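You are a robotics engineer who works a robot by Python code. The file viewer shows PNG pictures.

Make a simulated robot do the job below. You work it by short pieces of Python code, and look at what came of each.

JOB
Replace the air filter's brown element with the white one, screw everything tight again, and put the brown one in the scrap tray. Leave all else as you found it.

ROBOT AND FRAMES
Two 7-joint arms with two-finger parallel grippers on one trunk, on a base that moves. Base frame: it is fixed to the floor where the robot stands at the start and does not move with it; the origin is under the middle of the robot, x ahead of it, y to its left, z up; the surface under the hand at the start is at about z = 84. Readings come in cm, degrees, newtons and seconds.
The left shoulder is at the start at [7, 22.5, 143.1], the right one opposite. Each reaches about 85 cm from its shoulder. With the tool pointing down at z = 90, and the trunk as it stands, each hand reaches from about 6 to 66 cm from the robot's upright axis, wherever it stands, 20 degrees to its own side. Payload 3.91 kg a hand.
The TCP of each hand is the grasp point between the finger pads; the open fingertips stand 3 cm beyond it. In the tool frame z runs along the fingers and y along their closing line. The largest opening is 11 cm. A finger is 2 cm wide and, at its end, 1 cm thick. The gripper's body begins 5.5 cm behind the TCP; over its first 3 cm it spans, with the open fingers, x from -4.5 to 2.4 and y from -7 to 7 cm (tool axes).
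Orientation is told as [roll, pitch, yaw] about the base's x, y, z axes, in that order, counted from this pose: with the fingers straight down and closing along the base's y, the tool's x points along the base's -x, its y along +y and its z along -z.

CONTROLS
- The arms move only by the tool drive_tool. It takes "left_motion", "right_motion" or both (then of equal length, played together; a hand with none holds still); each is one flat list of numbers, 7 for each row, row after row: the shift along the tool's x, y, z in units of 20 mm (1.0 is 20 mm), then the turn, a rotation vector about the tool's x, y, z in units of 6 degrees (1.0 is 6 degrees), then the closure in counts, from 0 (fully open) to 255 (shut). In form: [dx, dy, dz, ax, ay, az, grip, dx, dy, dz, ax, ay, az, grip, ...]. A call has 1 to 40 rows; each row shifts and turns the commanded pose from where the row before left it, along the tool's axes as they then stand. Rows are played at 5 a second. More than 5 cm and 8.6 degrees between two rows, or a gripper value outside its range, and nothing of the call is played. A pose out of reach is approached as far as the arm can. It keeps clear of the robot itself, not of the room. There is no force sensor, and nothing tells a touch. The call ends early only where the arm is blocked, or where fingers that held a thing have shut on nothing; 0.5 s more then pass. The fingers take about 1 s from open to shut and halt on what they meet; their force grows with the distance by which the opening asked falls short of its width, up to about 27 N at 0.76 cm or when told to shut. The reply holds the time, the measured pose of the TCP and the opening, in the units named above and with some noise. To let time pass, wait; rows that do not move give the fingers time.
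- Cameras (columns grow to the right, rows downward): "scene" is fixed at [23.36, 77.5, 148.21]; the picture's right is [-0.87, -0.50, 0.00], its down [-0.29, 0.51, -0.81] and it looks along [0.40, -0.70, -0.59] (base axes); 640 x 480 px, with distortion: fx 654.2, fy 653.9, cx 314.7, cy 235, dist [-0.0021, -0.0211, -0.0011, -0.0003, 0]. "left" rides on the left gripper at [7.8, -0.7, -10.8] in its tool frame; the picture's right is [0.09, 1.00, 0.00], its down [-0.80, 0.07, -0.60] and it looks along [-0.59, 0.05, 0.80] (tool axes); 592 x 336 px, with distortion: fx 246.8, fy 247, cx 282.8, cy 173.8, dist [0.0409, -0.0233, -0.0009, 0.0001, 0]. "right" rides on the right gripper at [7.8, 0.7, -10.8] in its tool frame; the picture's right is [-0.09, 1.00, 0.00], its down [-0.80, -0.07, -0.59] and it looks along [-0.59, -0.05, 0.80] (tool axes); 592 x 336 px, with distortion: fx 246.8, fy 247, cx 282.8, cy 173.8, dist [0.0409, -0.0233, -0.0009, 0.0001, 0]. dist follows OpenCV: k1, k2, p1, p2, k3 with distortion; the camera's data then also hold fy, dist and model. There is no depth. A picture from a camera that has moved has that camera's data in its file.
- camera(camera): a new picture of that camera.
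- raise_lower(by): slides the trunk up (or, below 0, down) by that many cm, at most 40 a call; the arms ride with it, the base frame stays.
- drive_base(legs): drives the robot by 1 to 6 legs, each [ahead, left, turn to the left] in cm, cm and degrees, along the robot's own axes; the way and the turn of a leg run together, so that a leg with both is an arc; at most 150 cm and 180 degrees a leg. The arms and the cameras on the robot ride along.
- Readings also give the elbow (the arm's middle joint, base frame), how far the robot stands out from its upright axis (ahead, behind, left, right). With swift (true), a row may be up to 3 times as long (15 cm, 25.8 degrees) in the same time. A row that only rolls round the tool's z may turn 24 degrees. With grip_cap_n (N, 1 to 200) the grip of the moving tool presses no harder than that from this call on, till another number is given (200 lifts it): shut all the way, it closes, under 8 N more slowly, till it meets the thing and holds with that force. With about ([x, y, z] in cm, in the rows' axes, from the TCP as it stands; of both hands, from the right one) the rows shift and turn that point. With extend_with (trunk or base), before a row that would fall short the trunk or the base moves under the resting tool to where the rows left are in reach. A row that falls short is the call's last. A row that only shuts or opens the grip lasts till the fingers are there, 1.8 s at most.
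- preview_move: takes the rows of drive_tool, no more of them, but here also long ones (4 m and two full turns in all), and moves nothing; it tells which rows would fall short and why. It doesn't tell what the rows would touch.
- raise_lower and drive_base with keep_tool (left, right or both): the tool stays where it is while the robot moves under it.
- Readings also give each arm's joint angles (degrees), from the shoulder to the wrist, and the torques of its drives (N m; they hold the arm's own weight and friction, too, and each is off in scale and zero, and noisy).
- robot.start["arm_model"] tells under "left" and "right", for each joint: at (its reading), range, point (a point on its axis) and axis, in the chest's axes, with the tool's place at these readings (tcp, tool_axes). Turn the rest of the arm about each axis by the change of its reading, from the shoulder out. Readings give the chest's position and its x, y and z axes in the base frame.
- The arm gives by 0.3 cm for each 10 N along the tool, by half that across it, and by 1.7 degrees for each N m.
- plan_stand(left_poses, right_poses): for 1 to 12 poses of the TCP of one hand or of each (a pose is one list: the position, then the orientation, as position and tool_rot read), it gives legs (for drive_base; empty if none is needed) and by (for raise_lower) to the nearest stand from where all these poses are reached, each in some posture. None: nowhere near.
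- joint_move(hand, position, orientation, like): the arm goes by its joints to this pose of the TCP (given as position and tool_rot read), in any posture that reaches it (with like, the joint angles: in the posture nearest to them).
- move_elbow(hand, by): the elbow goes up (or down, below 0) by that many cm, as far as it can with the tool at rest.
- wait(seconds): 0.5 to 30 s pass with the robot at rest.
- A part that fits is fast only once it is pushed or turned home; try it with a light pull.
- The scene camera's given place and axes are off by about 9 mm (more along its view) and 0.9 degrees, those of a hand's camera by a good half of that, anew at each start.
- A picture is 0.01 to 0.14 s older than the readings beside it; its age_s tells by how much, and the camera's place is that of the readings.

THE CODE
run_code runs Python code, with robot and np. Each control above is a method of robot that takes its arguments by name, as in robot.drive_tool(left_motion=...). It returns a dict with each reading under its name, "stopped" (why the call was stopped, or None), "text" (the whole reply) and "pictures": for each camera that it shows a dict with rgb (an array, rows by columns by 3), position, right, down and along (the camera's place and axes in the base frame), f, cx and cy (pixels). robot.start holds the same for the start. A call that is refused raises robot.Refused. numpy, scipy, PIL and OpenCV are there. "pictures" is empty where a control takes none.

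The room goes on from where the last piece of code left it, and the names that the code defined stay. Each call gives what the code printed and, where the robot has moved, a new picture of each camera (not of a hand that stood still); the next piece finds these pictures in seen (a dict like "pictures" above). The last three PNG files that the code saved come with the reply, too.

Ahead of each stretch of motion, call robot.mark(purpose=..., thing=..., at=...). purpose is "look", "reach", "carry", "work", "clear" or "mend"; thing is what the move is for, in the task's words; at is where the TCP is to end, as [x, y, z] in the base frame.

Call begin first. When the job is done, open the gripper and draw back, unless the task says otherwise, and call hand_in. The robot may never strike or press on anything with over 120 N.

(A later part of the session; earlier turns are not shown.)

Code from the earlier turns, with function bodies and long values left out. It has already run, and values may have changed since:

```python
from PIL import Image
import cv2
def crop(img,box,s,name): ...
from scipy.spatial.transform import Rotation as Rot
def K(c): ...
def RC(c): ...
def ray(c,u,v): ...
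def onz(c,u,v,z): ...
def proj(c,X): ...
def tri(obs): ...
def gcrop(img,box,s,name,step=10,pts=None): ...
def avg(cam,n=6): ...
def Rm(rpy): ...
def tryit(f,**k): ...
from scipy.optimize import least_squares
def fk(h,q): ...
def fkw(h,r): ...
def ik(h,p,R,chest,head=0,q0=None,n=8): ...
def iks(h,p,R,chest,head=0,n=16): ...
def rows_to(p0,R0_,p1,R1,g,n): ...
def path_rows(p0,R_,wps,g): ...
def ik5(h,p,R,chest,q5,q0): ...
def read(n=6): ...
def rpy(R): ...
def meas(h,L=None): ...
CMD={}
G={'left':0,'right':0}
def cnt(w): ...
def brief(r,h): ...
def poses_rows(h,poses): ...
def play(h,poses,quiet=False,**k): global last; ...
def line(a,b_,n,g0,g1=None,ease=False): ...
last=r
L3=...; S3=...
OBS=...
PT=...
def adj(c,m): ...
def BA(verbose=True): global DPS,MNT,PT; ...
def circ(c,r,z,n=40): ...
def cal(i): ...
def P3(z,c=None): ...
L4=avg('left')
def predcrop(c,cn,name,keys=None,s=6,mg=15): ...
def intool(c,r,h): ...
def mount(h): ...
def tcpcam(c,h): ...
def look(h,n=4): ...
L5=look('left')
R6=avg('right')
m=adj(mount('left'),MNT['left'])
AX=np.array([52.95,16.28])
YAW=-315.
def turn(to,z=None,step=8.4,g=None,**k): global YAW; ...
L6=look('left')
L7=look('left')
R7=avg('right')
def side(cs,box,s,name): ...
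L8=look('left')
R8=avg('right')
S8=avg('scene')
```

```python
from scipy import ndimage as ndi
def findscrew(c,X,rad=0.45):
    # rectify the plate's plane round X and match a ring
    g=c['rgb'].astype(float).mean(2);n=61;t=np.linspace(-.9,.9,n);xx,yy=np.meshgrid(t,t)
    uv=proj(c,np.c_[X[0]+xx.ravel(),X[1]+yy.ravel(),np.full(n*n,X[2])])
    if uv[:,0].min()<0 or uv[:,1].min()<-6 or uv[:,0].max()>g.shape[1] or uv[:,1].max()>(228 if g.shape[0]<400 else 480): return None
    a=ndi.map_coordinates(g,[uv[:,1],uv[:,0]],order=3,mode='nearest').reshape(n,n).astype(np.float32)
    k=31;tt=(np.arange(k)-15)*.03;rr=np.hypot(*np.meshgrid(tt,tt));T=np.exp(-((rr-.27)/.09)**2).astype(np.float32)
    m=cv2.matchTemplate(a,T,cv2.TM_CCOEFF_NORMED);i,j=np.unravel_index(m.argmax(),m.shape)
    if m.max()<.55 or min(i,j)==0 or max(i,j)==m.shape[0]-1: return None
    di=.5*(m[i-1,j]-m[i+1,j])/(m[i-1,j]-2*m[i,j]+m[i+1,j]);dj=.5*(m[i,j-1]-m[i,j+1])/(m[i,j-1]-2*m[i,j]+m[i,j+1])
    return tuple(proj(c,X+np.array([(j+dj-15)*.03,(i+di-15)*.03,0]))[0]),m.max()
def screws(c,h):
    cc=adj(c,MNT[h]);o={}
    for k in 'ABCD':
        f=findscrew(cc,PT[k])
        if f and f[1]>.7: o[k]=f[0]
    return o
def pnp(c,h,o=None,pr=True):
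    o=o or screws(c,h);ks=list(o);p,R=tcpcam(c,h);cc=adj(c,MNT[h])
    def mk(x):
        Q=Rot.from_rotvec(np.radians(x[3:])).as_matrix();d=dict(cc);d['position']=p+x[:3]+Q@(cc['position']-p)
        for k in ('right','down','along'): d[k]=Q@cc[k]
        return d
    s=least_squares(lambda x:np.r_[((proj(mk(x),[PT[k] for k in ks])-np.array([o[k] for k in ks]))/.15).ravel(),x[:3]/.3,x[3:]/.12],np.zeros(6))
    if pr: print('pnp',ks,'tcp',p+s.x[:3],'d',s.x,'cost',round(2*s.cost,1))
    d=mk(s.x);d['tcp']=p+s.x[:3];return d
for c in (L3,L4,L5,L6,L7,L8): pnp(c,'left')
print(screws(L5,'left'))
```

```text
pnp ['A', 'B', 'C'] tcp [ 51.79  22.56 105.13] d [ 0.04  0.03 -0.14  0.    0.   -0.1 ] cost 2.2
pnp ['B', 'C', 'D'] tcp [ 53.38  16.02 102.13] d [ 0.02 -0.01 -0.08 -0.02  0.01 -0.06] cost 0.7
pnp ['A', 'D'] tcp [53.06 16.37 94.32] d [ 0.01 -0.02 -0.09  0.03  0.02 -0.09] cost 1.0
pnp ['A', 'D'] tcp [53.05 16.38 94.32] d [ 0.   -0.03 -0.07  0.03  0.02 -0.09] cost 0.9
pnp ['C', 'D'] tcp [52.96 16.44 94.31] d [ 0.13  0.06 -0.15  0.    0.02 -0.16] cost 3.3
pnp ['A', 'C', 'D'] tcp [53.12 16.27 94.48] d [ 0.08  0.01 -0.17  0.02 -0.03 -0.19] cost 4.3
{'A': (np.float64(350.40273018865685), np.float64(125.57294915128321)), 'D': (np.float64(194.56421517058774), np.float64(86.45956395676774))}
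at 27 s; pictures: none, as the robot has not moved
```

```python
def grip(g,n=1,z=None,**k):
    p=CMD['left'][0].copy()
    if z is not None: p[2]=z
    return play('left',[(p,CMD['left'][1],g)]*n,**k)
def allow(): print([l for l in last['text'].split('\n') if 'allow' in l])
robot.mark(purpose='work',thing="air filter's bowl (unscrew)",at=P3(95).tolist())
grip(cnt(5.4));r=turn(-295,step=23);allow()
L9=look('left');pnp(L9,'left')
grip(255);L10=look('left');pnp(L10,'left')
r=turn(25,95.05);allow()
L11=look('left');pnp(L11,'left');R11=avg('right');S11=avg('scene')
side([L10,L11],(215,85,340,235),5,'a.png');side([R6,R11],(430,40,560,170),5,'b.png')
```

```text
left t 28.0 [52.86, 16.29, 94.58] [0.2, -0.1, 0.0] w 5.39 q [53.4, 24.8, -76.7, 75.6, -77.0, -31.0, 133.2] tq [15.81, -0.08, 6.85, 4.06, -0.02, 0.01, -0.1] elb [36.03, 39.15, 126.37] chz 143.0  
left t 31.0 [52.97, 16.35, 94.68] [-0.2, 0.0, 64.7] w 5.39 q [83.5, 18.3, -125.0, 82.1, -52.4, -1.6, -140.0] tq [17.08, -1.05, 6.43, 0.22, 0.03, 0.1, -0.05] elb [41.67, 36.44, 138.71] chz 143.11  
["left joints allow a turn about the tool's z of: [40.0, -340.0]"]
left tcp(cam) [52.95 16.26 94.77] [-0.1  -0.03 64.78] minus cmd [-0.   -0.02  0.12]
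pnp ['C', 'D'] tcp [52.93 16.28 94.65] d [-0.02  0.02 -0.13  0.    0.01 -0.06] cost 0.7
left t 32.3 [52.97, 16.31, 94.64] [0.0, -0.1, 65.1] w 4.22 q [83.5, 18.2, -124.9, 82.0, -52.5, -1.5, -139.7] tq [17.27, -0.08, 6.56, 0.46, -0.18, 0.12, -0.03] elb [41.67, 36.44, 138.71] chz 143.11  
left tcp(cam) [52.96 16.19 94.69] [-0.   -0.16 65.18] minus cmd [ 0.01 -0.09  0.04]
pnp ['C', 'D'] tcp [52.91 16.2  94.63] d [-0.04  0.02 -0.06  0.    0.01 -0.13] cost 2.0
left t 40.5 [52.95, 16.36, 94.86] [0.1, 0.0, 24.9] w 4.22 q [53.4, 24.9, -76.5, 75.8, -77.2, -30.8, 158.3] tq [17.92, 0.08, 8.7, 5.11, -0.18, -0.11, -0.01] elb [35.81, 39.18, 126.88] chz 143.24  
["left joints allow a turn about the tool's z of: [360.0, -20.0]"]
left tcp(cam) [52.88 16.24 94.88] [-0.09  0.01 24.93] minus cmd [-0.07 -0.04 -0.17]
pnp ['A', 'C', 'D'] tcp [52.9  16.27 94.82] d [ 0.02  0.03 -0.06  0.04  0.03 -0.1 ] cost 1.6
at 40 s; pictures: scene, left, a.png, b.png
```

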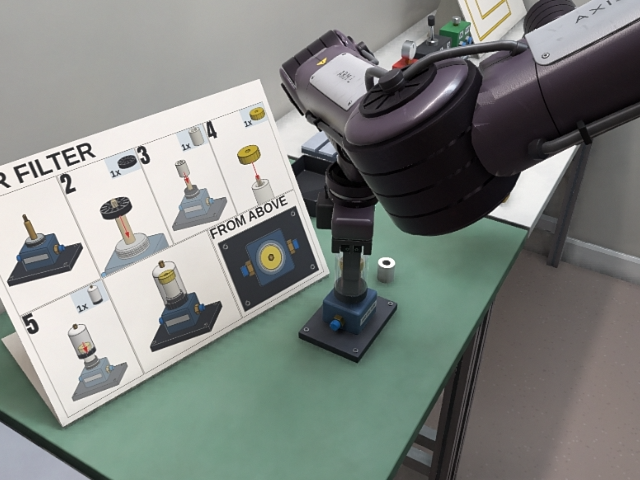

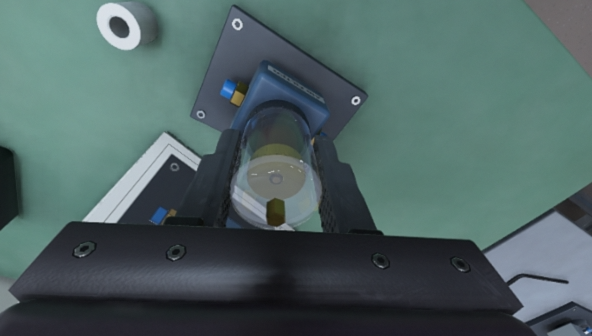

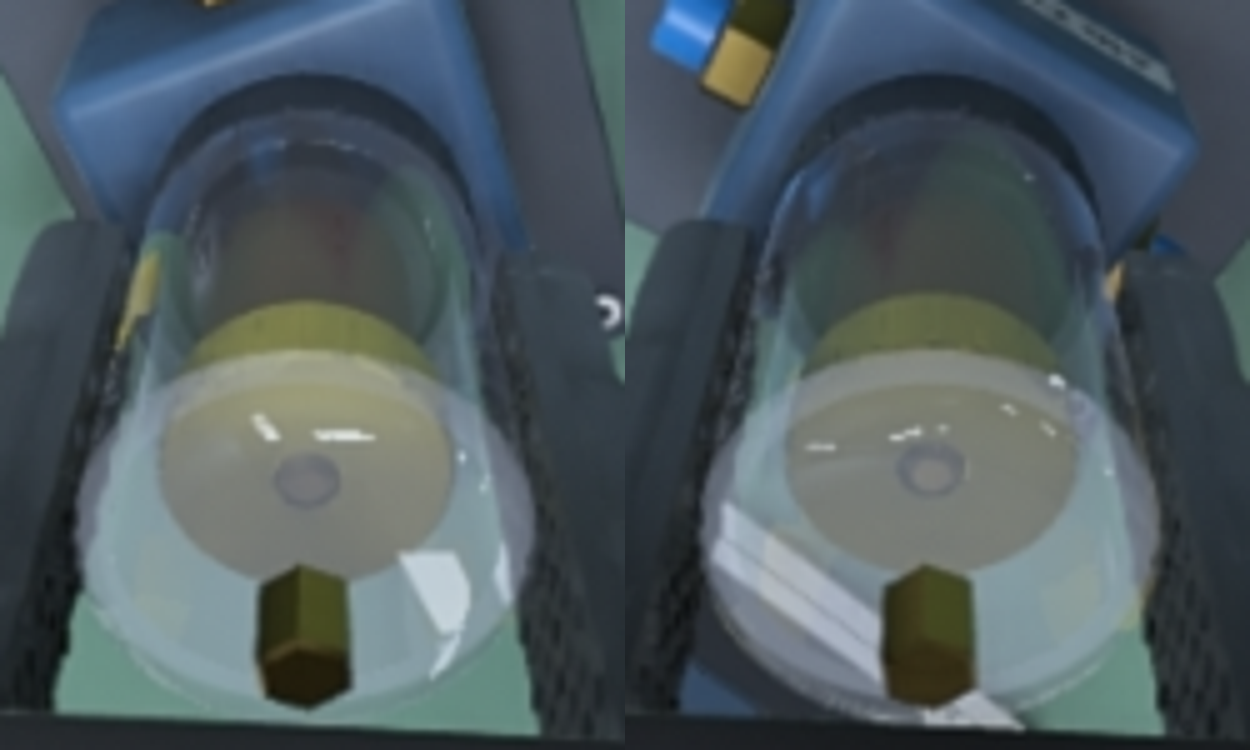

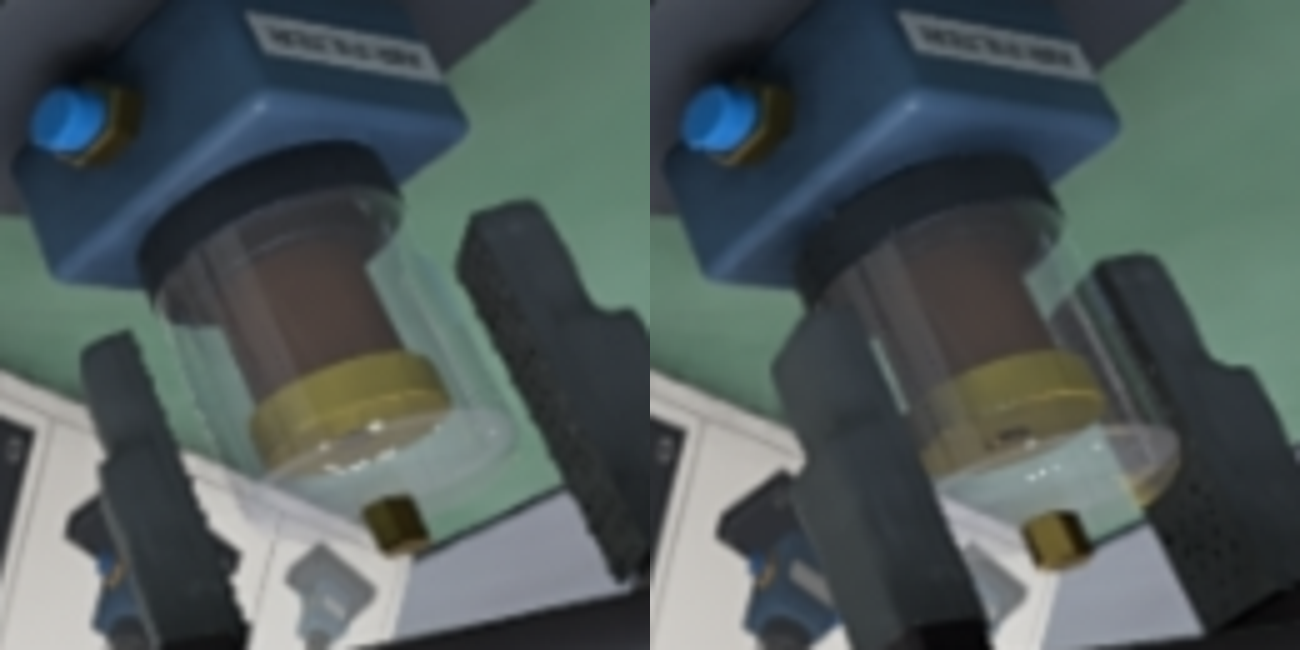

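```python
grip(cnt(5.4),z=94.85,quiet=True);grip(cnt(5.4),quiet=True);r=turn(-295,step=23)
grip(255);L12=look('left');pnp(L12,'left')
r=turn(25,95.3);allow()
L13=look('left');pnp(L13,'left');R13=avg('right');S13=avg('scene')
side([L12,L13],(215,85,340,235),5,'a.png');side([R6,R13],(430,40,560,170),5,'b.png')
```

```text
left t 44.9 [52.89, 16.35, 94.94] [-0.1, -0.1, 65.0] w 5.44 q [84.4, 17.9, -126.0, 82.5, -51.9, -1.0, -138.9] tq [17.43, -0.01, 6.63, 0.08, -0.09, -0.06, -0.03] elb [41.62, 36.17, 139.18] chz 143.15  
left t 46.1 [52.96, 16.36, 94.93] [-0.1, -0.1, 65.1] w 4.24 q [84.4, 17.9, -126.0, 82.4, -51.9, -0.9, -138.9] tq [16.09, -0.11, 5.81, 0.27, -0.12, 0.15, -0.03] elb [42.01, 36.14, 139.31] chz 143.17  
left tcp(cam) [52.9  16.34 94.85] [ 0.07 -0.09 65.06] minus cmd [-0.05  0.06  0.  ]
pnp ['C', 'D'] tcp [52.96 16.27 94.87] d [ 0.06 -0.07  0.02 -0.    0.   -0.03] cost 0.2
left t 54.3 [52.88, 16.19, 95.07] [0.0, -0.1, 25.3] w 4.24 q [52.5, 24.8, -74.5, 76.0, -78.4, -32.1, 158.5] tq [15.81, -1.06, 7.63, 5.34, -0.45, 0.33, 0.03] elb [35.59, 39.35, 126.46] chz 143.14  
["left joints allow a turn about the tool's z of: [360.0, -20.0]"]
left tcp(cam) [52.9  16.23 95.03] [-0.04 -0.11 25.34] minus cmd [-0.05 -0.05 -0.27]
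pnp ['A', 'C', 'D'] tcp [52.94 16.27 95.09] d [ 0.04  0.04  0.05  0.06  0.05 -0.13] cost 2.6
at 54 s; pictures: scene, a.png, b.png
```

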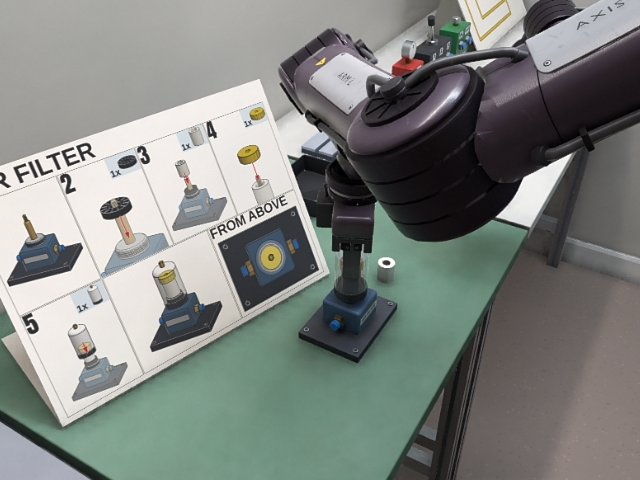

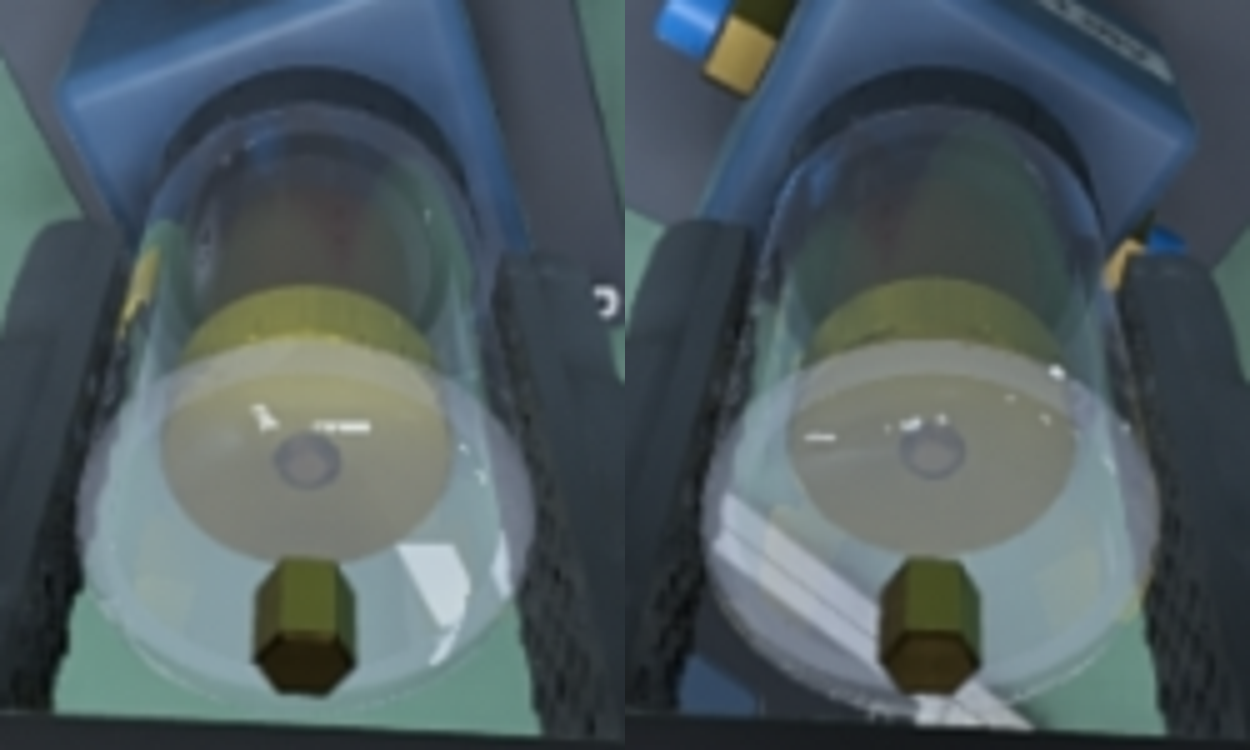

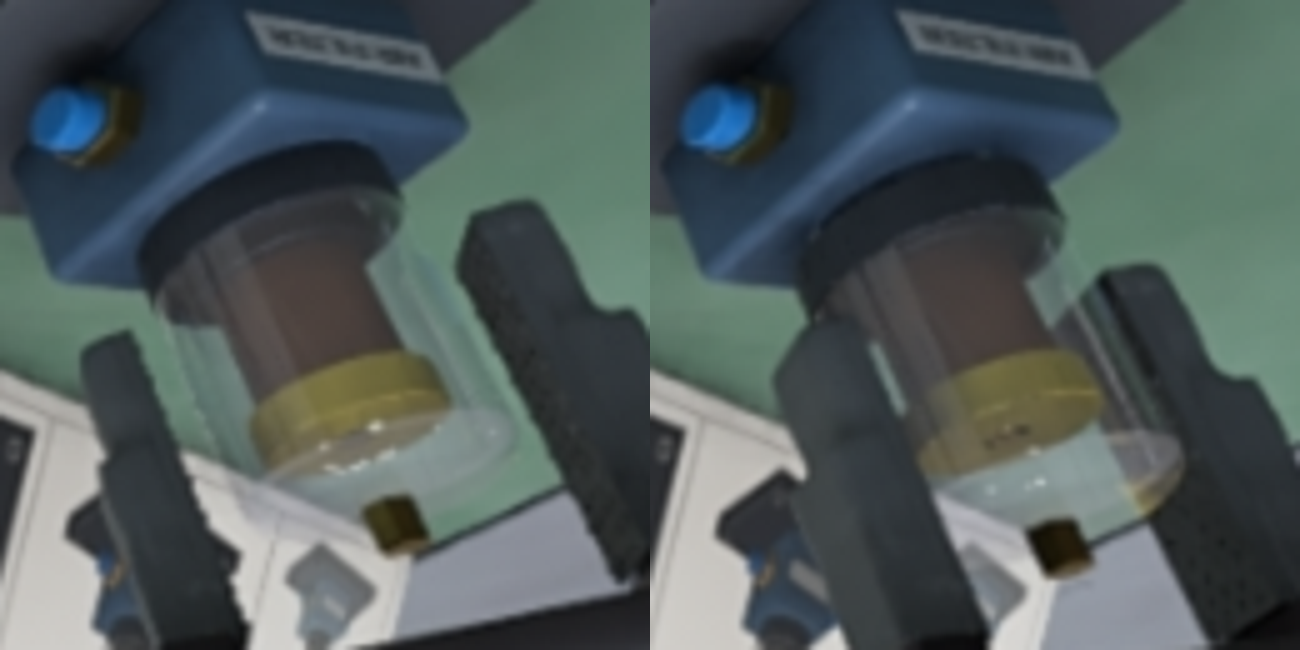

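```python
def openup(w,z):
    p=CMD['left'][0].copy();p[2]=z
    return play('left',[(p,CMD['left'][1],G['left']),(p,CMD['left'][1],cnt(w))],quiet=True)
openup(5.4,95.05);r=turn(-295,step=23)
grip(255);L14=look('left');z0=pnp(L14,'left')['tcp'][2]
r=turn(-130,95.45)
L15=look('left');z1=pnp(L15,'left')['tcp'][2]
if z1-z0<0.25:
    r=turn(25,95.6)
    L15=look('left');z1=pnp(L15,'left')['tcp'][2]
R15=avg('right');S15=avg('scene')
side([L14,L15],(215,85,340,235),5,'a.png');side([R6,R15],(430,40,560,170),5,'b.png')
```

```text
left t 58.7 [52.87, 16.36, 94.93] [-0.2, -0.1, 65.4] w 5.48 q [84.7, 17.6, -126.9, 82.5, -51.2, -0.8, -138.2] tq [17.47, 0.22, 6.4, 0.24, -0.12, 0.1, -0.1] elb [41.84, 35.93, 139.43] chz 143.33  
left t 59.8 [52.92, 16.35, 94.97] [-0.2, -0.1, 65.3] w 4.2 q [84.7, 17.5, -126.8, 82.4, -51.2, -0.6, -138.3] tq [15.85, 0.01, 5.78, 0.61, -0.18, 0.19, -0.06] elb [41.84, 35.93, 139.43] chz 143.33  
left tcp(cam) [52.85 16.2  95.01] [-0.08 -0.16 65.31] minus cmd [-0.1  -0.08 -0.04]
pnp ['C', 'D'] tcp [52.92 16.23 95.  ] d [ 0.06  0.03 -0.01  0.    0.01 -0.1 ] cost 1.2
left t 64.3 [52.93, 16.26, 95.39] [-0.2, 0.2, -129.8] w 4.2 q [62.6, 25.2, -90.6, 77.7, -71.9, -21.6, 9.4] tq [16.75, -0.8, 7.04, 3.19, 0.03, -0.08, -0.08] elb [37.7, 39.5, 130.53] chz 143.31  
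left tcp(cam) [52.8  16.33 95.35] [  -0.04    0.24 -129.71] minus cmd [-0.15  0.05 -0.1 ]
pnp ['A', 'D'] tcp [52.89 16.23 95.37] d [ 0.09 -0.09  0.02 -0.02 -0.01 -0.05] cost 0.5
at 64 s; pictures: scene, left, a.png, b.png
```

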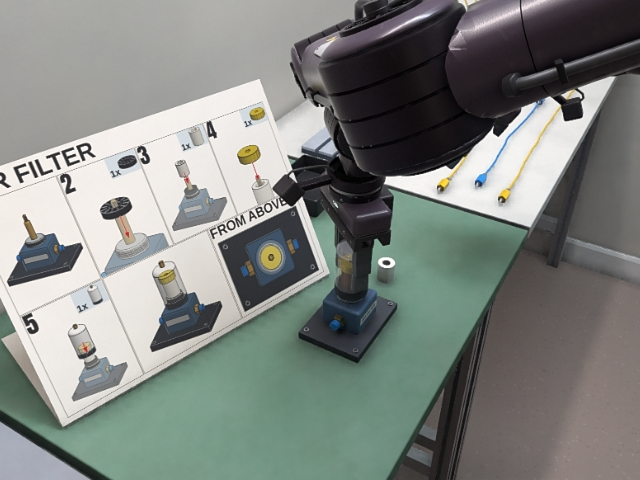

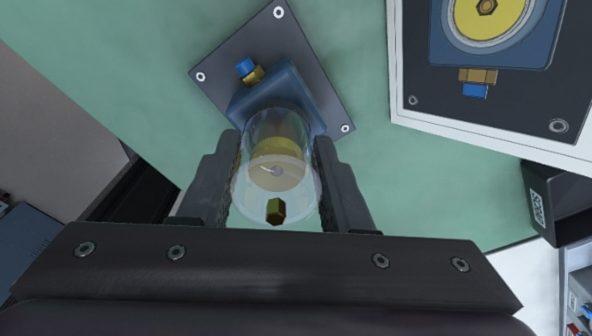

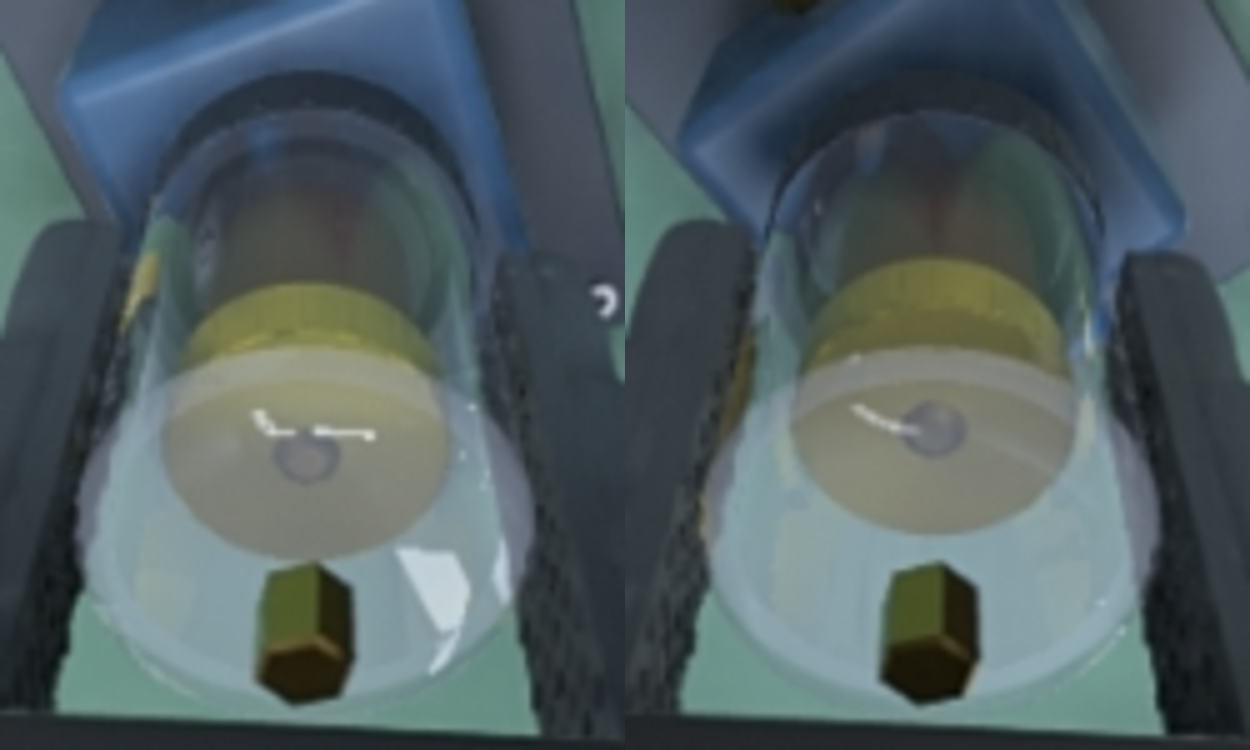

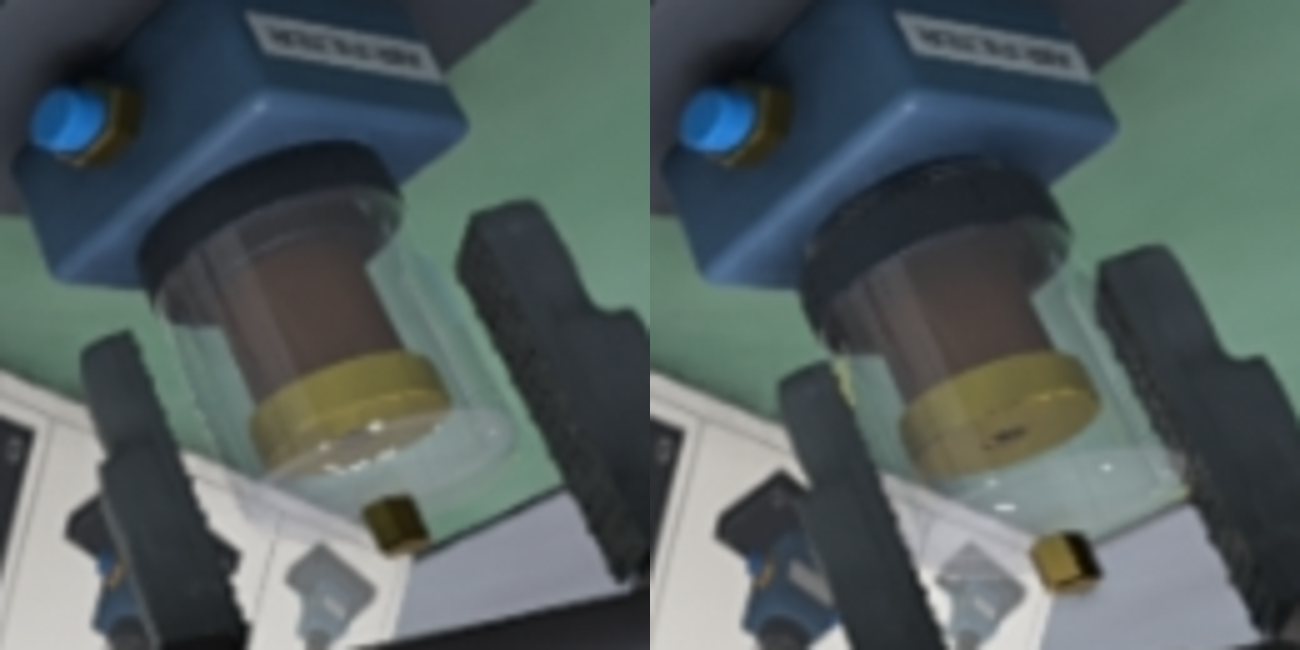

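```python
from scipy.interpolate import PchipInterpolator
def spline(h,keys,g0=None):
    # keys: (row index, position, rpy, grip); flowing path with no overshoot
    p,R=CMD[h];e=rpy(R);y=keys[0][2][2]
    e[2]=YAW if h=='left' else e[2]
    T=[0]+[k[0] for k in keys];V=[np.r_[p,e,G[h] if g0 is None else g0]]+[np.r_[k[1],k[2],k[3]] for k in keys]
    f=PchipInterpolator(T,np.array(V,float));return [(v[:3],Rm(v[3:6]),float(np.clip(v[6],0,255))) for v in f(np.arange(1,T[-1]+1))]
def run(h,keys,**k):
    global YAW
    ps=spline(h,keys);rows=np.array(poses_rows(h,ps)[0]).reshape(-1,7)
    print('max step',(np.linalg.norm(rows[:,:3],axis=1)*2).max().round(2),(np.linalg.norm(rows[:,3:6],axis=1)*6).max().round(2))
    pv=robot.preview_move(**{h+'_motion':rows.ravel().tolist()})['text']
    if 'every row' not in pv: raise RuntimeError(pv)
    r=play(h,ps,**k)
    if h=='left': YAW=keys[-1][2][2]
    if r['stopped']: raise RuntimeError(r['stopped'])
    return r
BW=np.array([52.5,28.5])
c=cal(6);print('plate foot',[onz(c,356.9,362.2,z) for z in (83.8,84,84.2)],'top',onz(c,357.3,356,85.2))
robot.mark(purpose='carry',thing="air filter's bowl",at=P3(89.2,BW).tolist())
r=run('left',[(2,P3(96.2),[0,0,-130],255),(7,P3(101),[0,0,-130],255),(9,P3(102,AX+[0,2]),[0,0,-138],255),(12,P3(100,BW+[0,-2.5]),[0,0,-159],255),(15,P3(94,BW),[0,0,-177],255),(18,P3(90.2,BW),[0,0,-185],255),(19,P3(89.9,BW),[0,0,-185],255)])
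L16=look('left');pnp(L16,'left');R16=avg('right');S16=avg('scene')
side([L15,L16],(215,85,340,235),5,'a.png');gcrop(R16['rgb'],(430,20,592,170),6,'b.png');gcrop(S16['rgb'],(260,240,400,410),7,'c.png')
```

```text
plate foot [array([48.68, 22.07, 83.8 ]), array([48.6 , 22.24, 84.  ]), array([48.52, 22.41, 84.2 ])] top [48.57 22.28 85.2 ]
max step 3.22 7.56
left t 68.8 [52.46, 28.6, 89.98] [0.0, 0.2, 175.0] w 4.2 q [71.2, 36.8, -114.5, 78.8, -51.9, -8.4, -52.3] tq [16.31, 1.19, 6.64, 0.85, -0.03, -0.03, -0.05] elb [36.53, 44.86, 134.06] chz 143.05  
left tcp(cam) [52.41 28.49 89.99] [  0.     0.04 175.13] minus cmd [-0.09 -0.01  0.09]
pnp ['A', 'B'] tcp [52.38 28.53 89.94] d [-0.02  0.04 -0.06  0.    0.    0.  ] cost 0.1
at 69 s; pictures: scene, left, a.png, b.png, c.png
```

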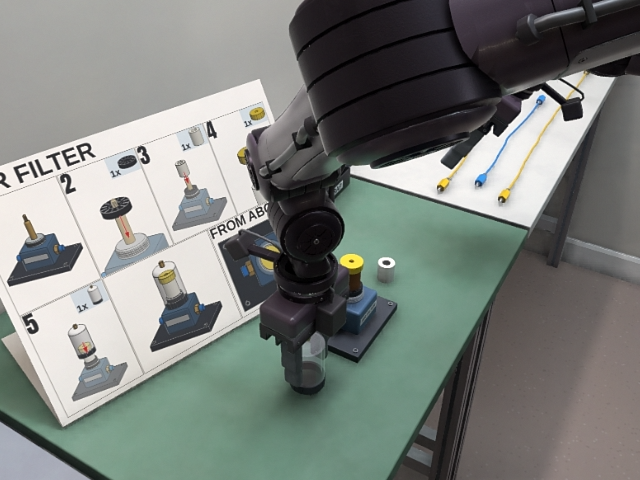

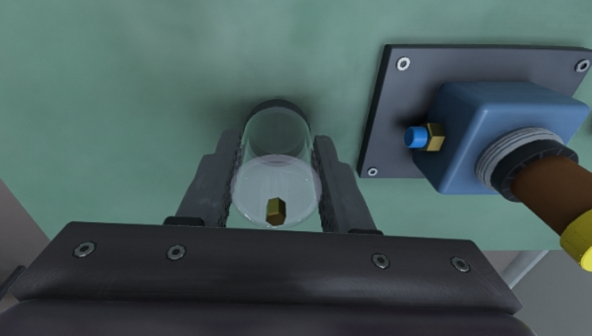

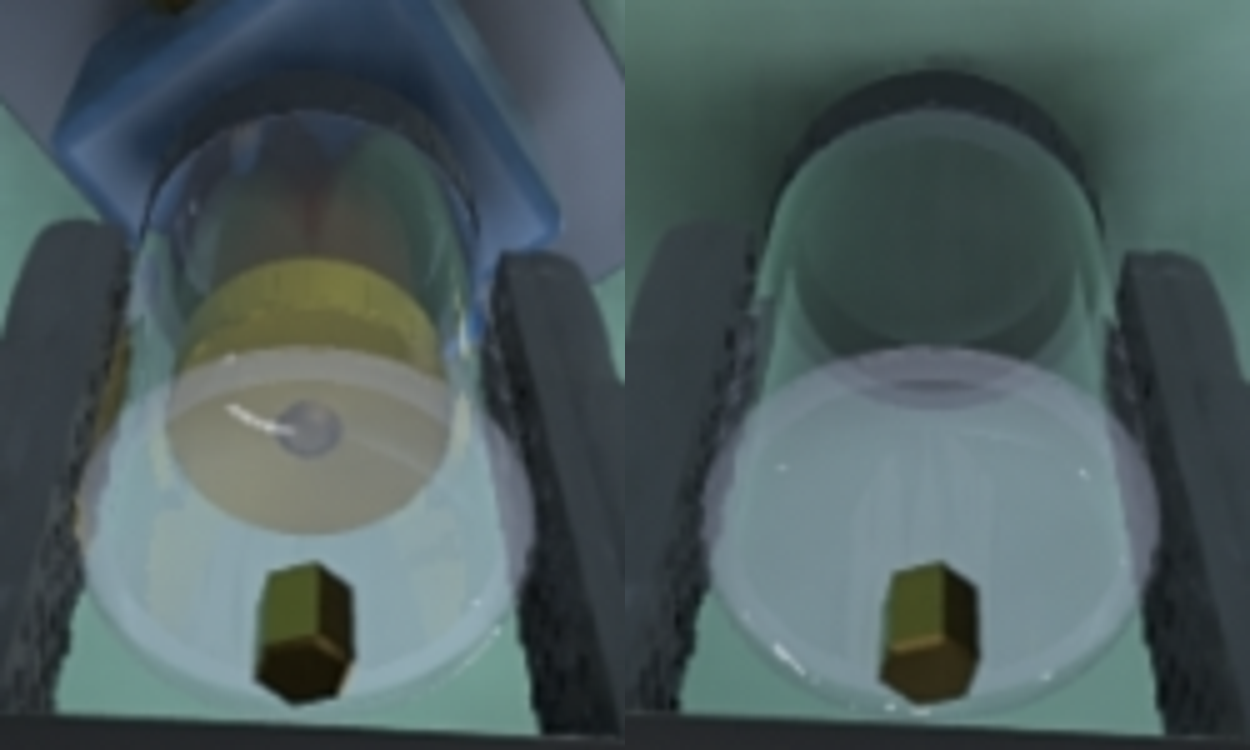

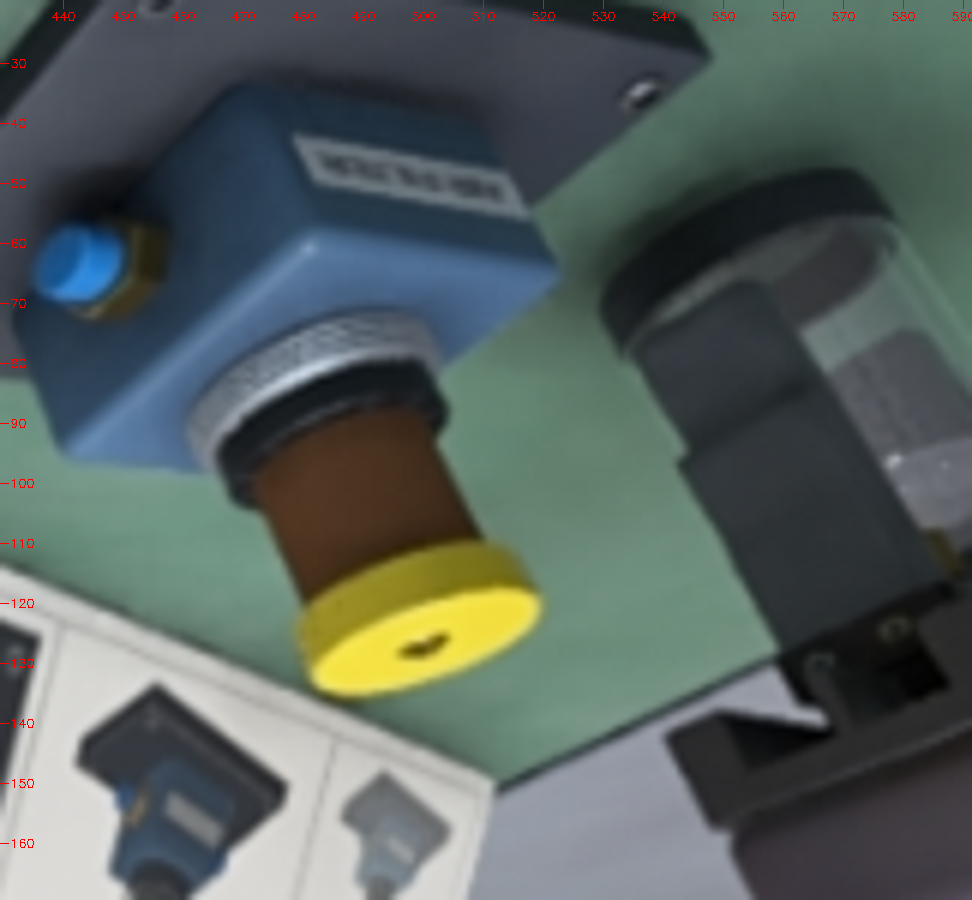

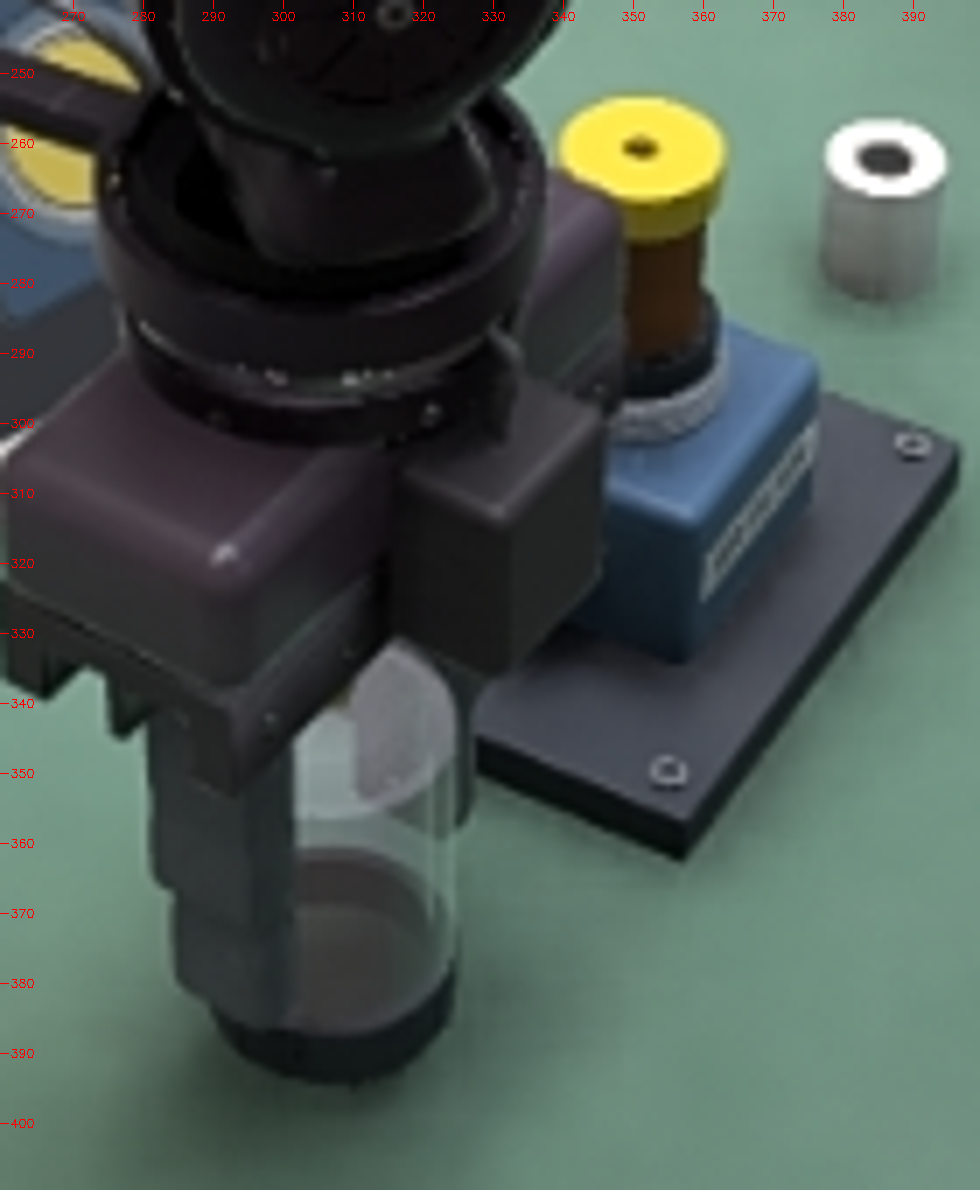

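```python
r=run('left',[(1,P3(89.45,BW),[0,0,-185],255),(2,P3(89.15,BW),[0,0,-185],255)])
L17=look('left');pnp(L17,'left')
robot.mark(purpose='clear',thing="air filter's bowl",at=P3(96,BW).tolist())
grip(cnt(5.6));L18=look('left');pnp(L18,'left')
robot.mark(purpose='reach',thing="yellow nut",at=P3(96.5).tolist())
r=run('left',[(4,P3(95.8,BW),[0,0,-205],cnt(5.6)),(7,P3(99,BW+[0,-4]),[0,0,-229],cnt(5.5)),(11,P3(99.3,AX+[0,.8]),[0,0,-261],cnt(5)),(13,P3(98.4),[0,0,-277],cnt(4.7)),(16,P3(96.5),[0,0,-295],cnt(4.3))])
L19=look('left');c=pnp(L19,'left');R19=avg('right');S19=avg('scene')
side([L17,L18],(215,85,340,235),5,'a.png');gcrop(L19['rgb'],(215,85,340,205),8,'b.png',pts=proj(c,np.vstack([circ(AX,1.5,94.93),circ(AX,.3,94.93,12)])));gcrop(R19['rgb'],(430,20,592,170),6,'c.png')
```

```text
max step 0.45 0.0
left t 69.5 [52.46, 28.45, 89.29] [0.0, 0.2, 175.0] w 4.2 q [70.4, 35.9, -114.6, 77.4, -51.3, -8.3, -52.6] tq [14.8, 1.18, 5.97, 1.42, 0.1, -0.02, -0.09] elb [36.97, 44.71, 133.7] chz 143.05  
left tcp(cam) [52.44 28.43 89.33] [ -0.06  -0.03 175.21] minus cmd [-0.06 -0.07  0.18]
pnp ['A', 'B'] tcp [52.44 28.4  89.28] d [ 0.01 -0.03 -0.06  0.   -0.02 -0.03] cost 0.2
left t 70.3 [52.42, 28.54, 89.31] [0.0, 0.1, 175.0] w 5.59 q [70.3, 36.0, -114.7, 77.3, -51.1, -8.3, -52.8] tq [16.14, 1.48, 6.19, 1.16, 0.02, -0.07, -0.06] elb [36.53, 44.53, 133.44] chz 143.05  
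left tcp(cam) [52.35 28.38 89.24] [  0.01  -0.03 175.2 ] minus cmd [-0.15 -0.12  0.09]
pnp ['A', 'B'] tcp [52.38 28.49 89.16] d [ 0.03  0.11 -0.08  0.   -0.01 -0.02] cost 0.3
max step 2.27 8.4
left t 74.6 [52.8, 16.2, 96.48] [0.1, -0.5, 65.3] w 4.42 q [88.4, 17.2, -128.3, 85.4, -51.5, 0.8, -135.5] tq [16.91, -0.31, 6.58, -0.52, 0.04, -0.08, -0.04] elb [42.11, 35.6, 140.74] chz 142.85  
left tcp(cam) [52.88 16.15 96.39] [ 0.01 -0.44 65.34] minus cmd [-0.07 -0.13 -0.11]
pnp ['C', 'D'] tcp [52.9  16.09 96.34] d [ 0.02 -0.06 -0.05 -0.    0.01 -0.09] cost 1.1
at 75 s; pictures: scene, left, a.png, b.png, c.png
```

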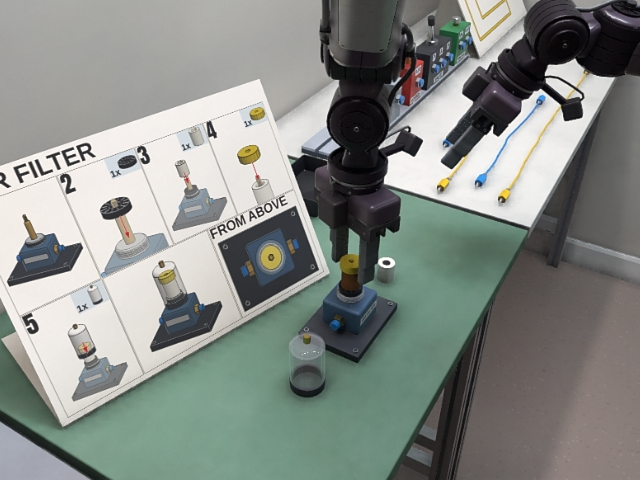

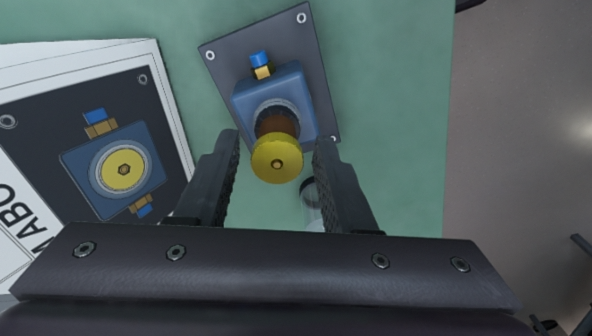

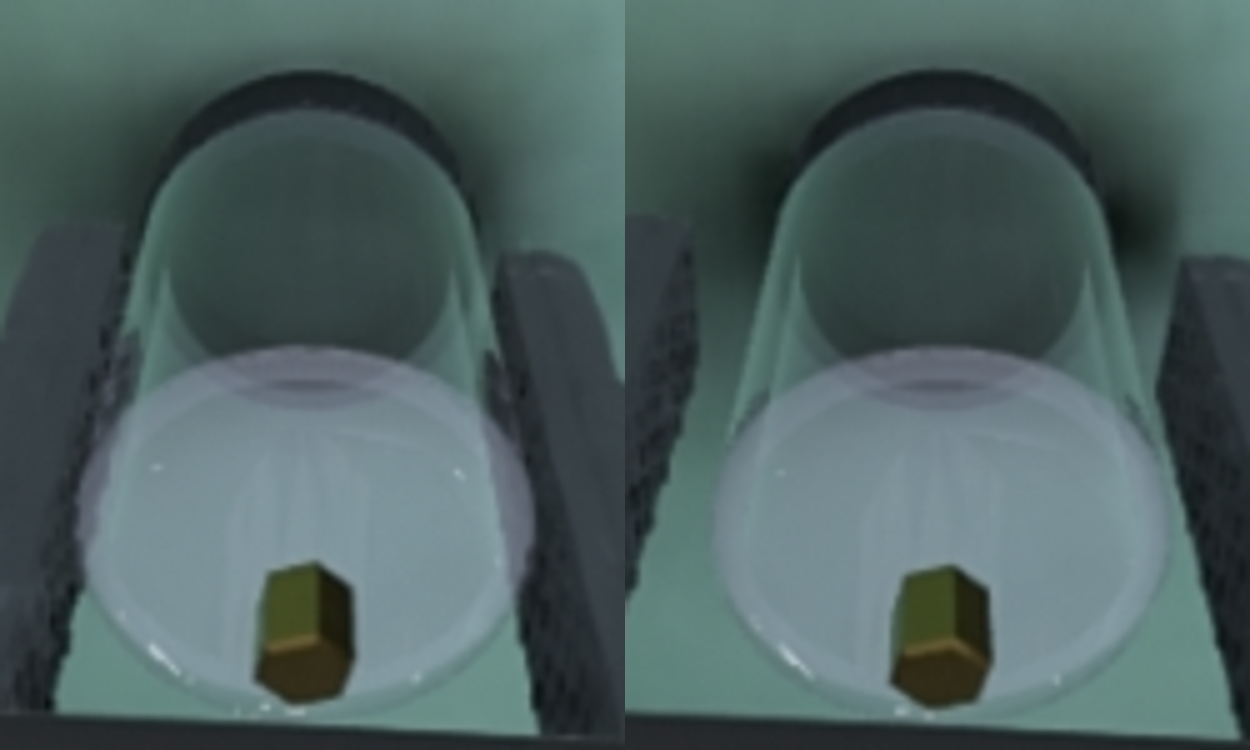

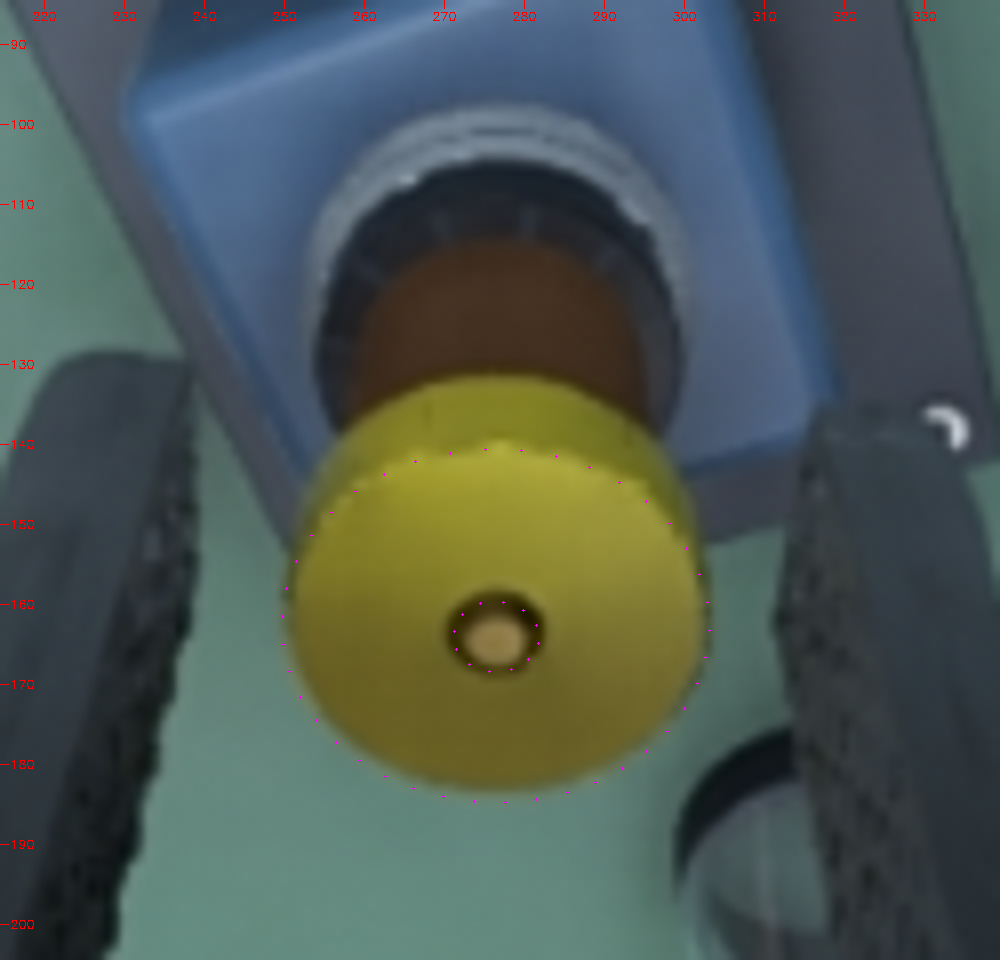

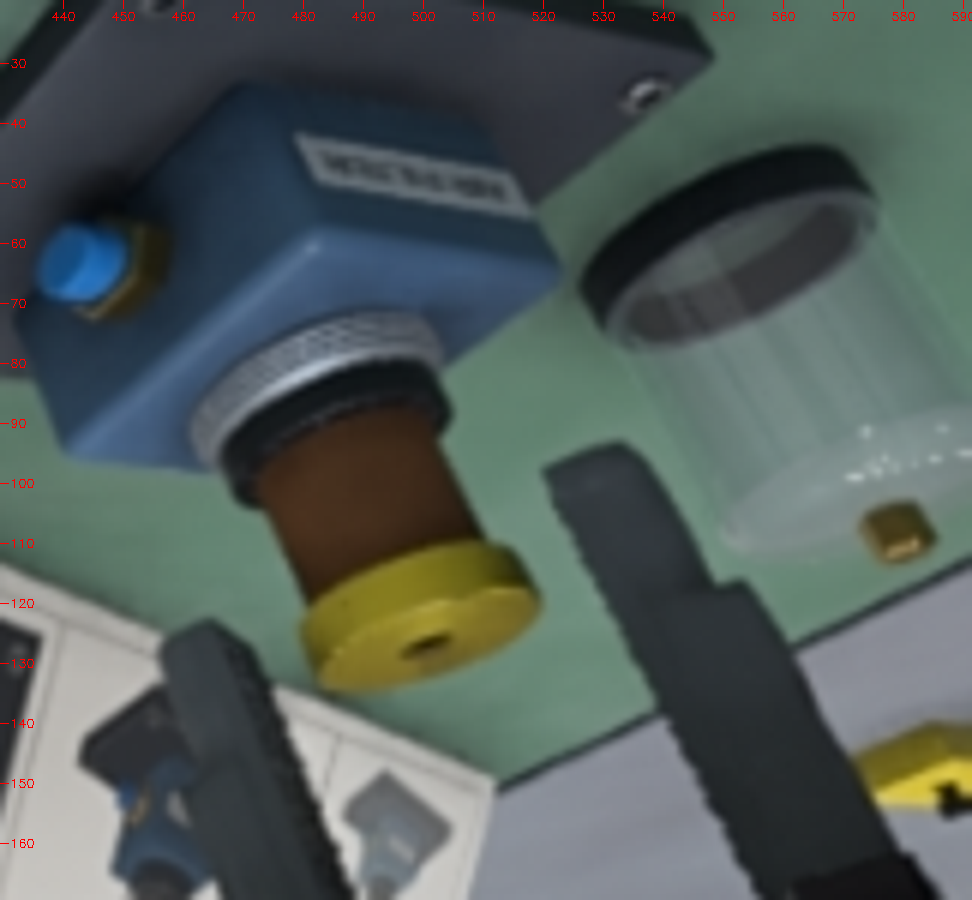

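```python
robot.mark(purpose='work',thing="yellow nut (unscrew)",at=P3(96.8).tolist())
p=P3(96.5,AX+[.03,.08])
r=play('left',[(p,Rm([0,0,YAW]),G['left']),(p,Rm([0,0,YAW]),255)])
L20=look('left');pnp(L20,'left')
def turn(to,z=None,step=8.4,g=None,xy=None,**k):
    global YAW
    n=int(np.ceil(abs(to-YAW)/step));p=CMD['left'][0];z=p[2] if z is None else z;g=G['left'] if g is None else g
    xy=p[:2] if xy is None else np.array(xy)
    ps=[(np.r_[p[:2]+(xy-p[:2])*min(1,i/min(n,4)),p[2]+(z-p[2])*i/n],Rm([0,0,YAW+(to-YAW)*i/n]),g) for i in range(1,n+1)]
    r=play('left',ps,**k)
    if r['stopped'] or 'short' in r['text']: raise RuntimeError('turn cut short')
    YAW=to;return r
r=turn(25,96.8,xy=AX)
L21=look('left');pnp(L21,'left');R21=avg('right');S21=avg('scene')
side([L20,L21],(230,90,325,195),7,'a.png');side([R19,R21],(430,40,560,170),5,'b.png')
```

```text
left t 75.8 [52.93, 16.35, 96.5] [-0.3, -0.2, 65.3] w 2.86 q [88.5, 17.8, -128.3, 85.8, -51.1, 0.7, -135.8] tq [17.26, -1.16, 6.8, -0.46, -0.04, -0.08, 0.03] elb [42.06, 36.39, 140.66] chz 142.85  
left tcp(cam) [52.91 16.27 96.53] [-0.28 -0.25 65.32] minus cmd [-0.07 -0.09  0.03]
pnp ['A', 'C', 'D'] tcp [52.92 16.25 96.43] d [ 0.01 -0.03 -0.1   0.03  0.02 -0.06] cost 1.3
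left t 84.0 [53.06, 16.29, 96.59] [0.0, -0.1, 25.4] w 2.86 q [60.2, 26.1, -84.2, 79.5, -76.6, -24.8, 164.4] tq [19.56, -0.33, 9.67, 3.83, -0.58, -0.17, -0.04] elb [37.24, 39.9, 129.78] chz 143.03  
left tcp(cam) [52.87 16.31 96.59] [ 0.1  -0.06 25.41] minus cmd [-0.08  0.03 -0.21]
pnp ['A', 'C', 'D'] tcp [52.93 16.27 96.53] d [ 0.06 -0.04 -0.06  0.04  0.03 -0.11] cost 1.7
at 84 s; pictures: scene, left, a.png, b.png
```

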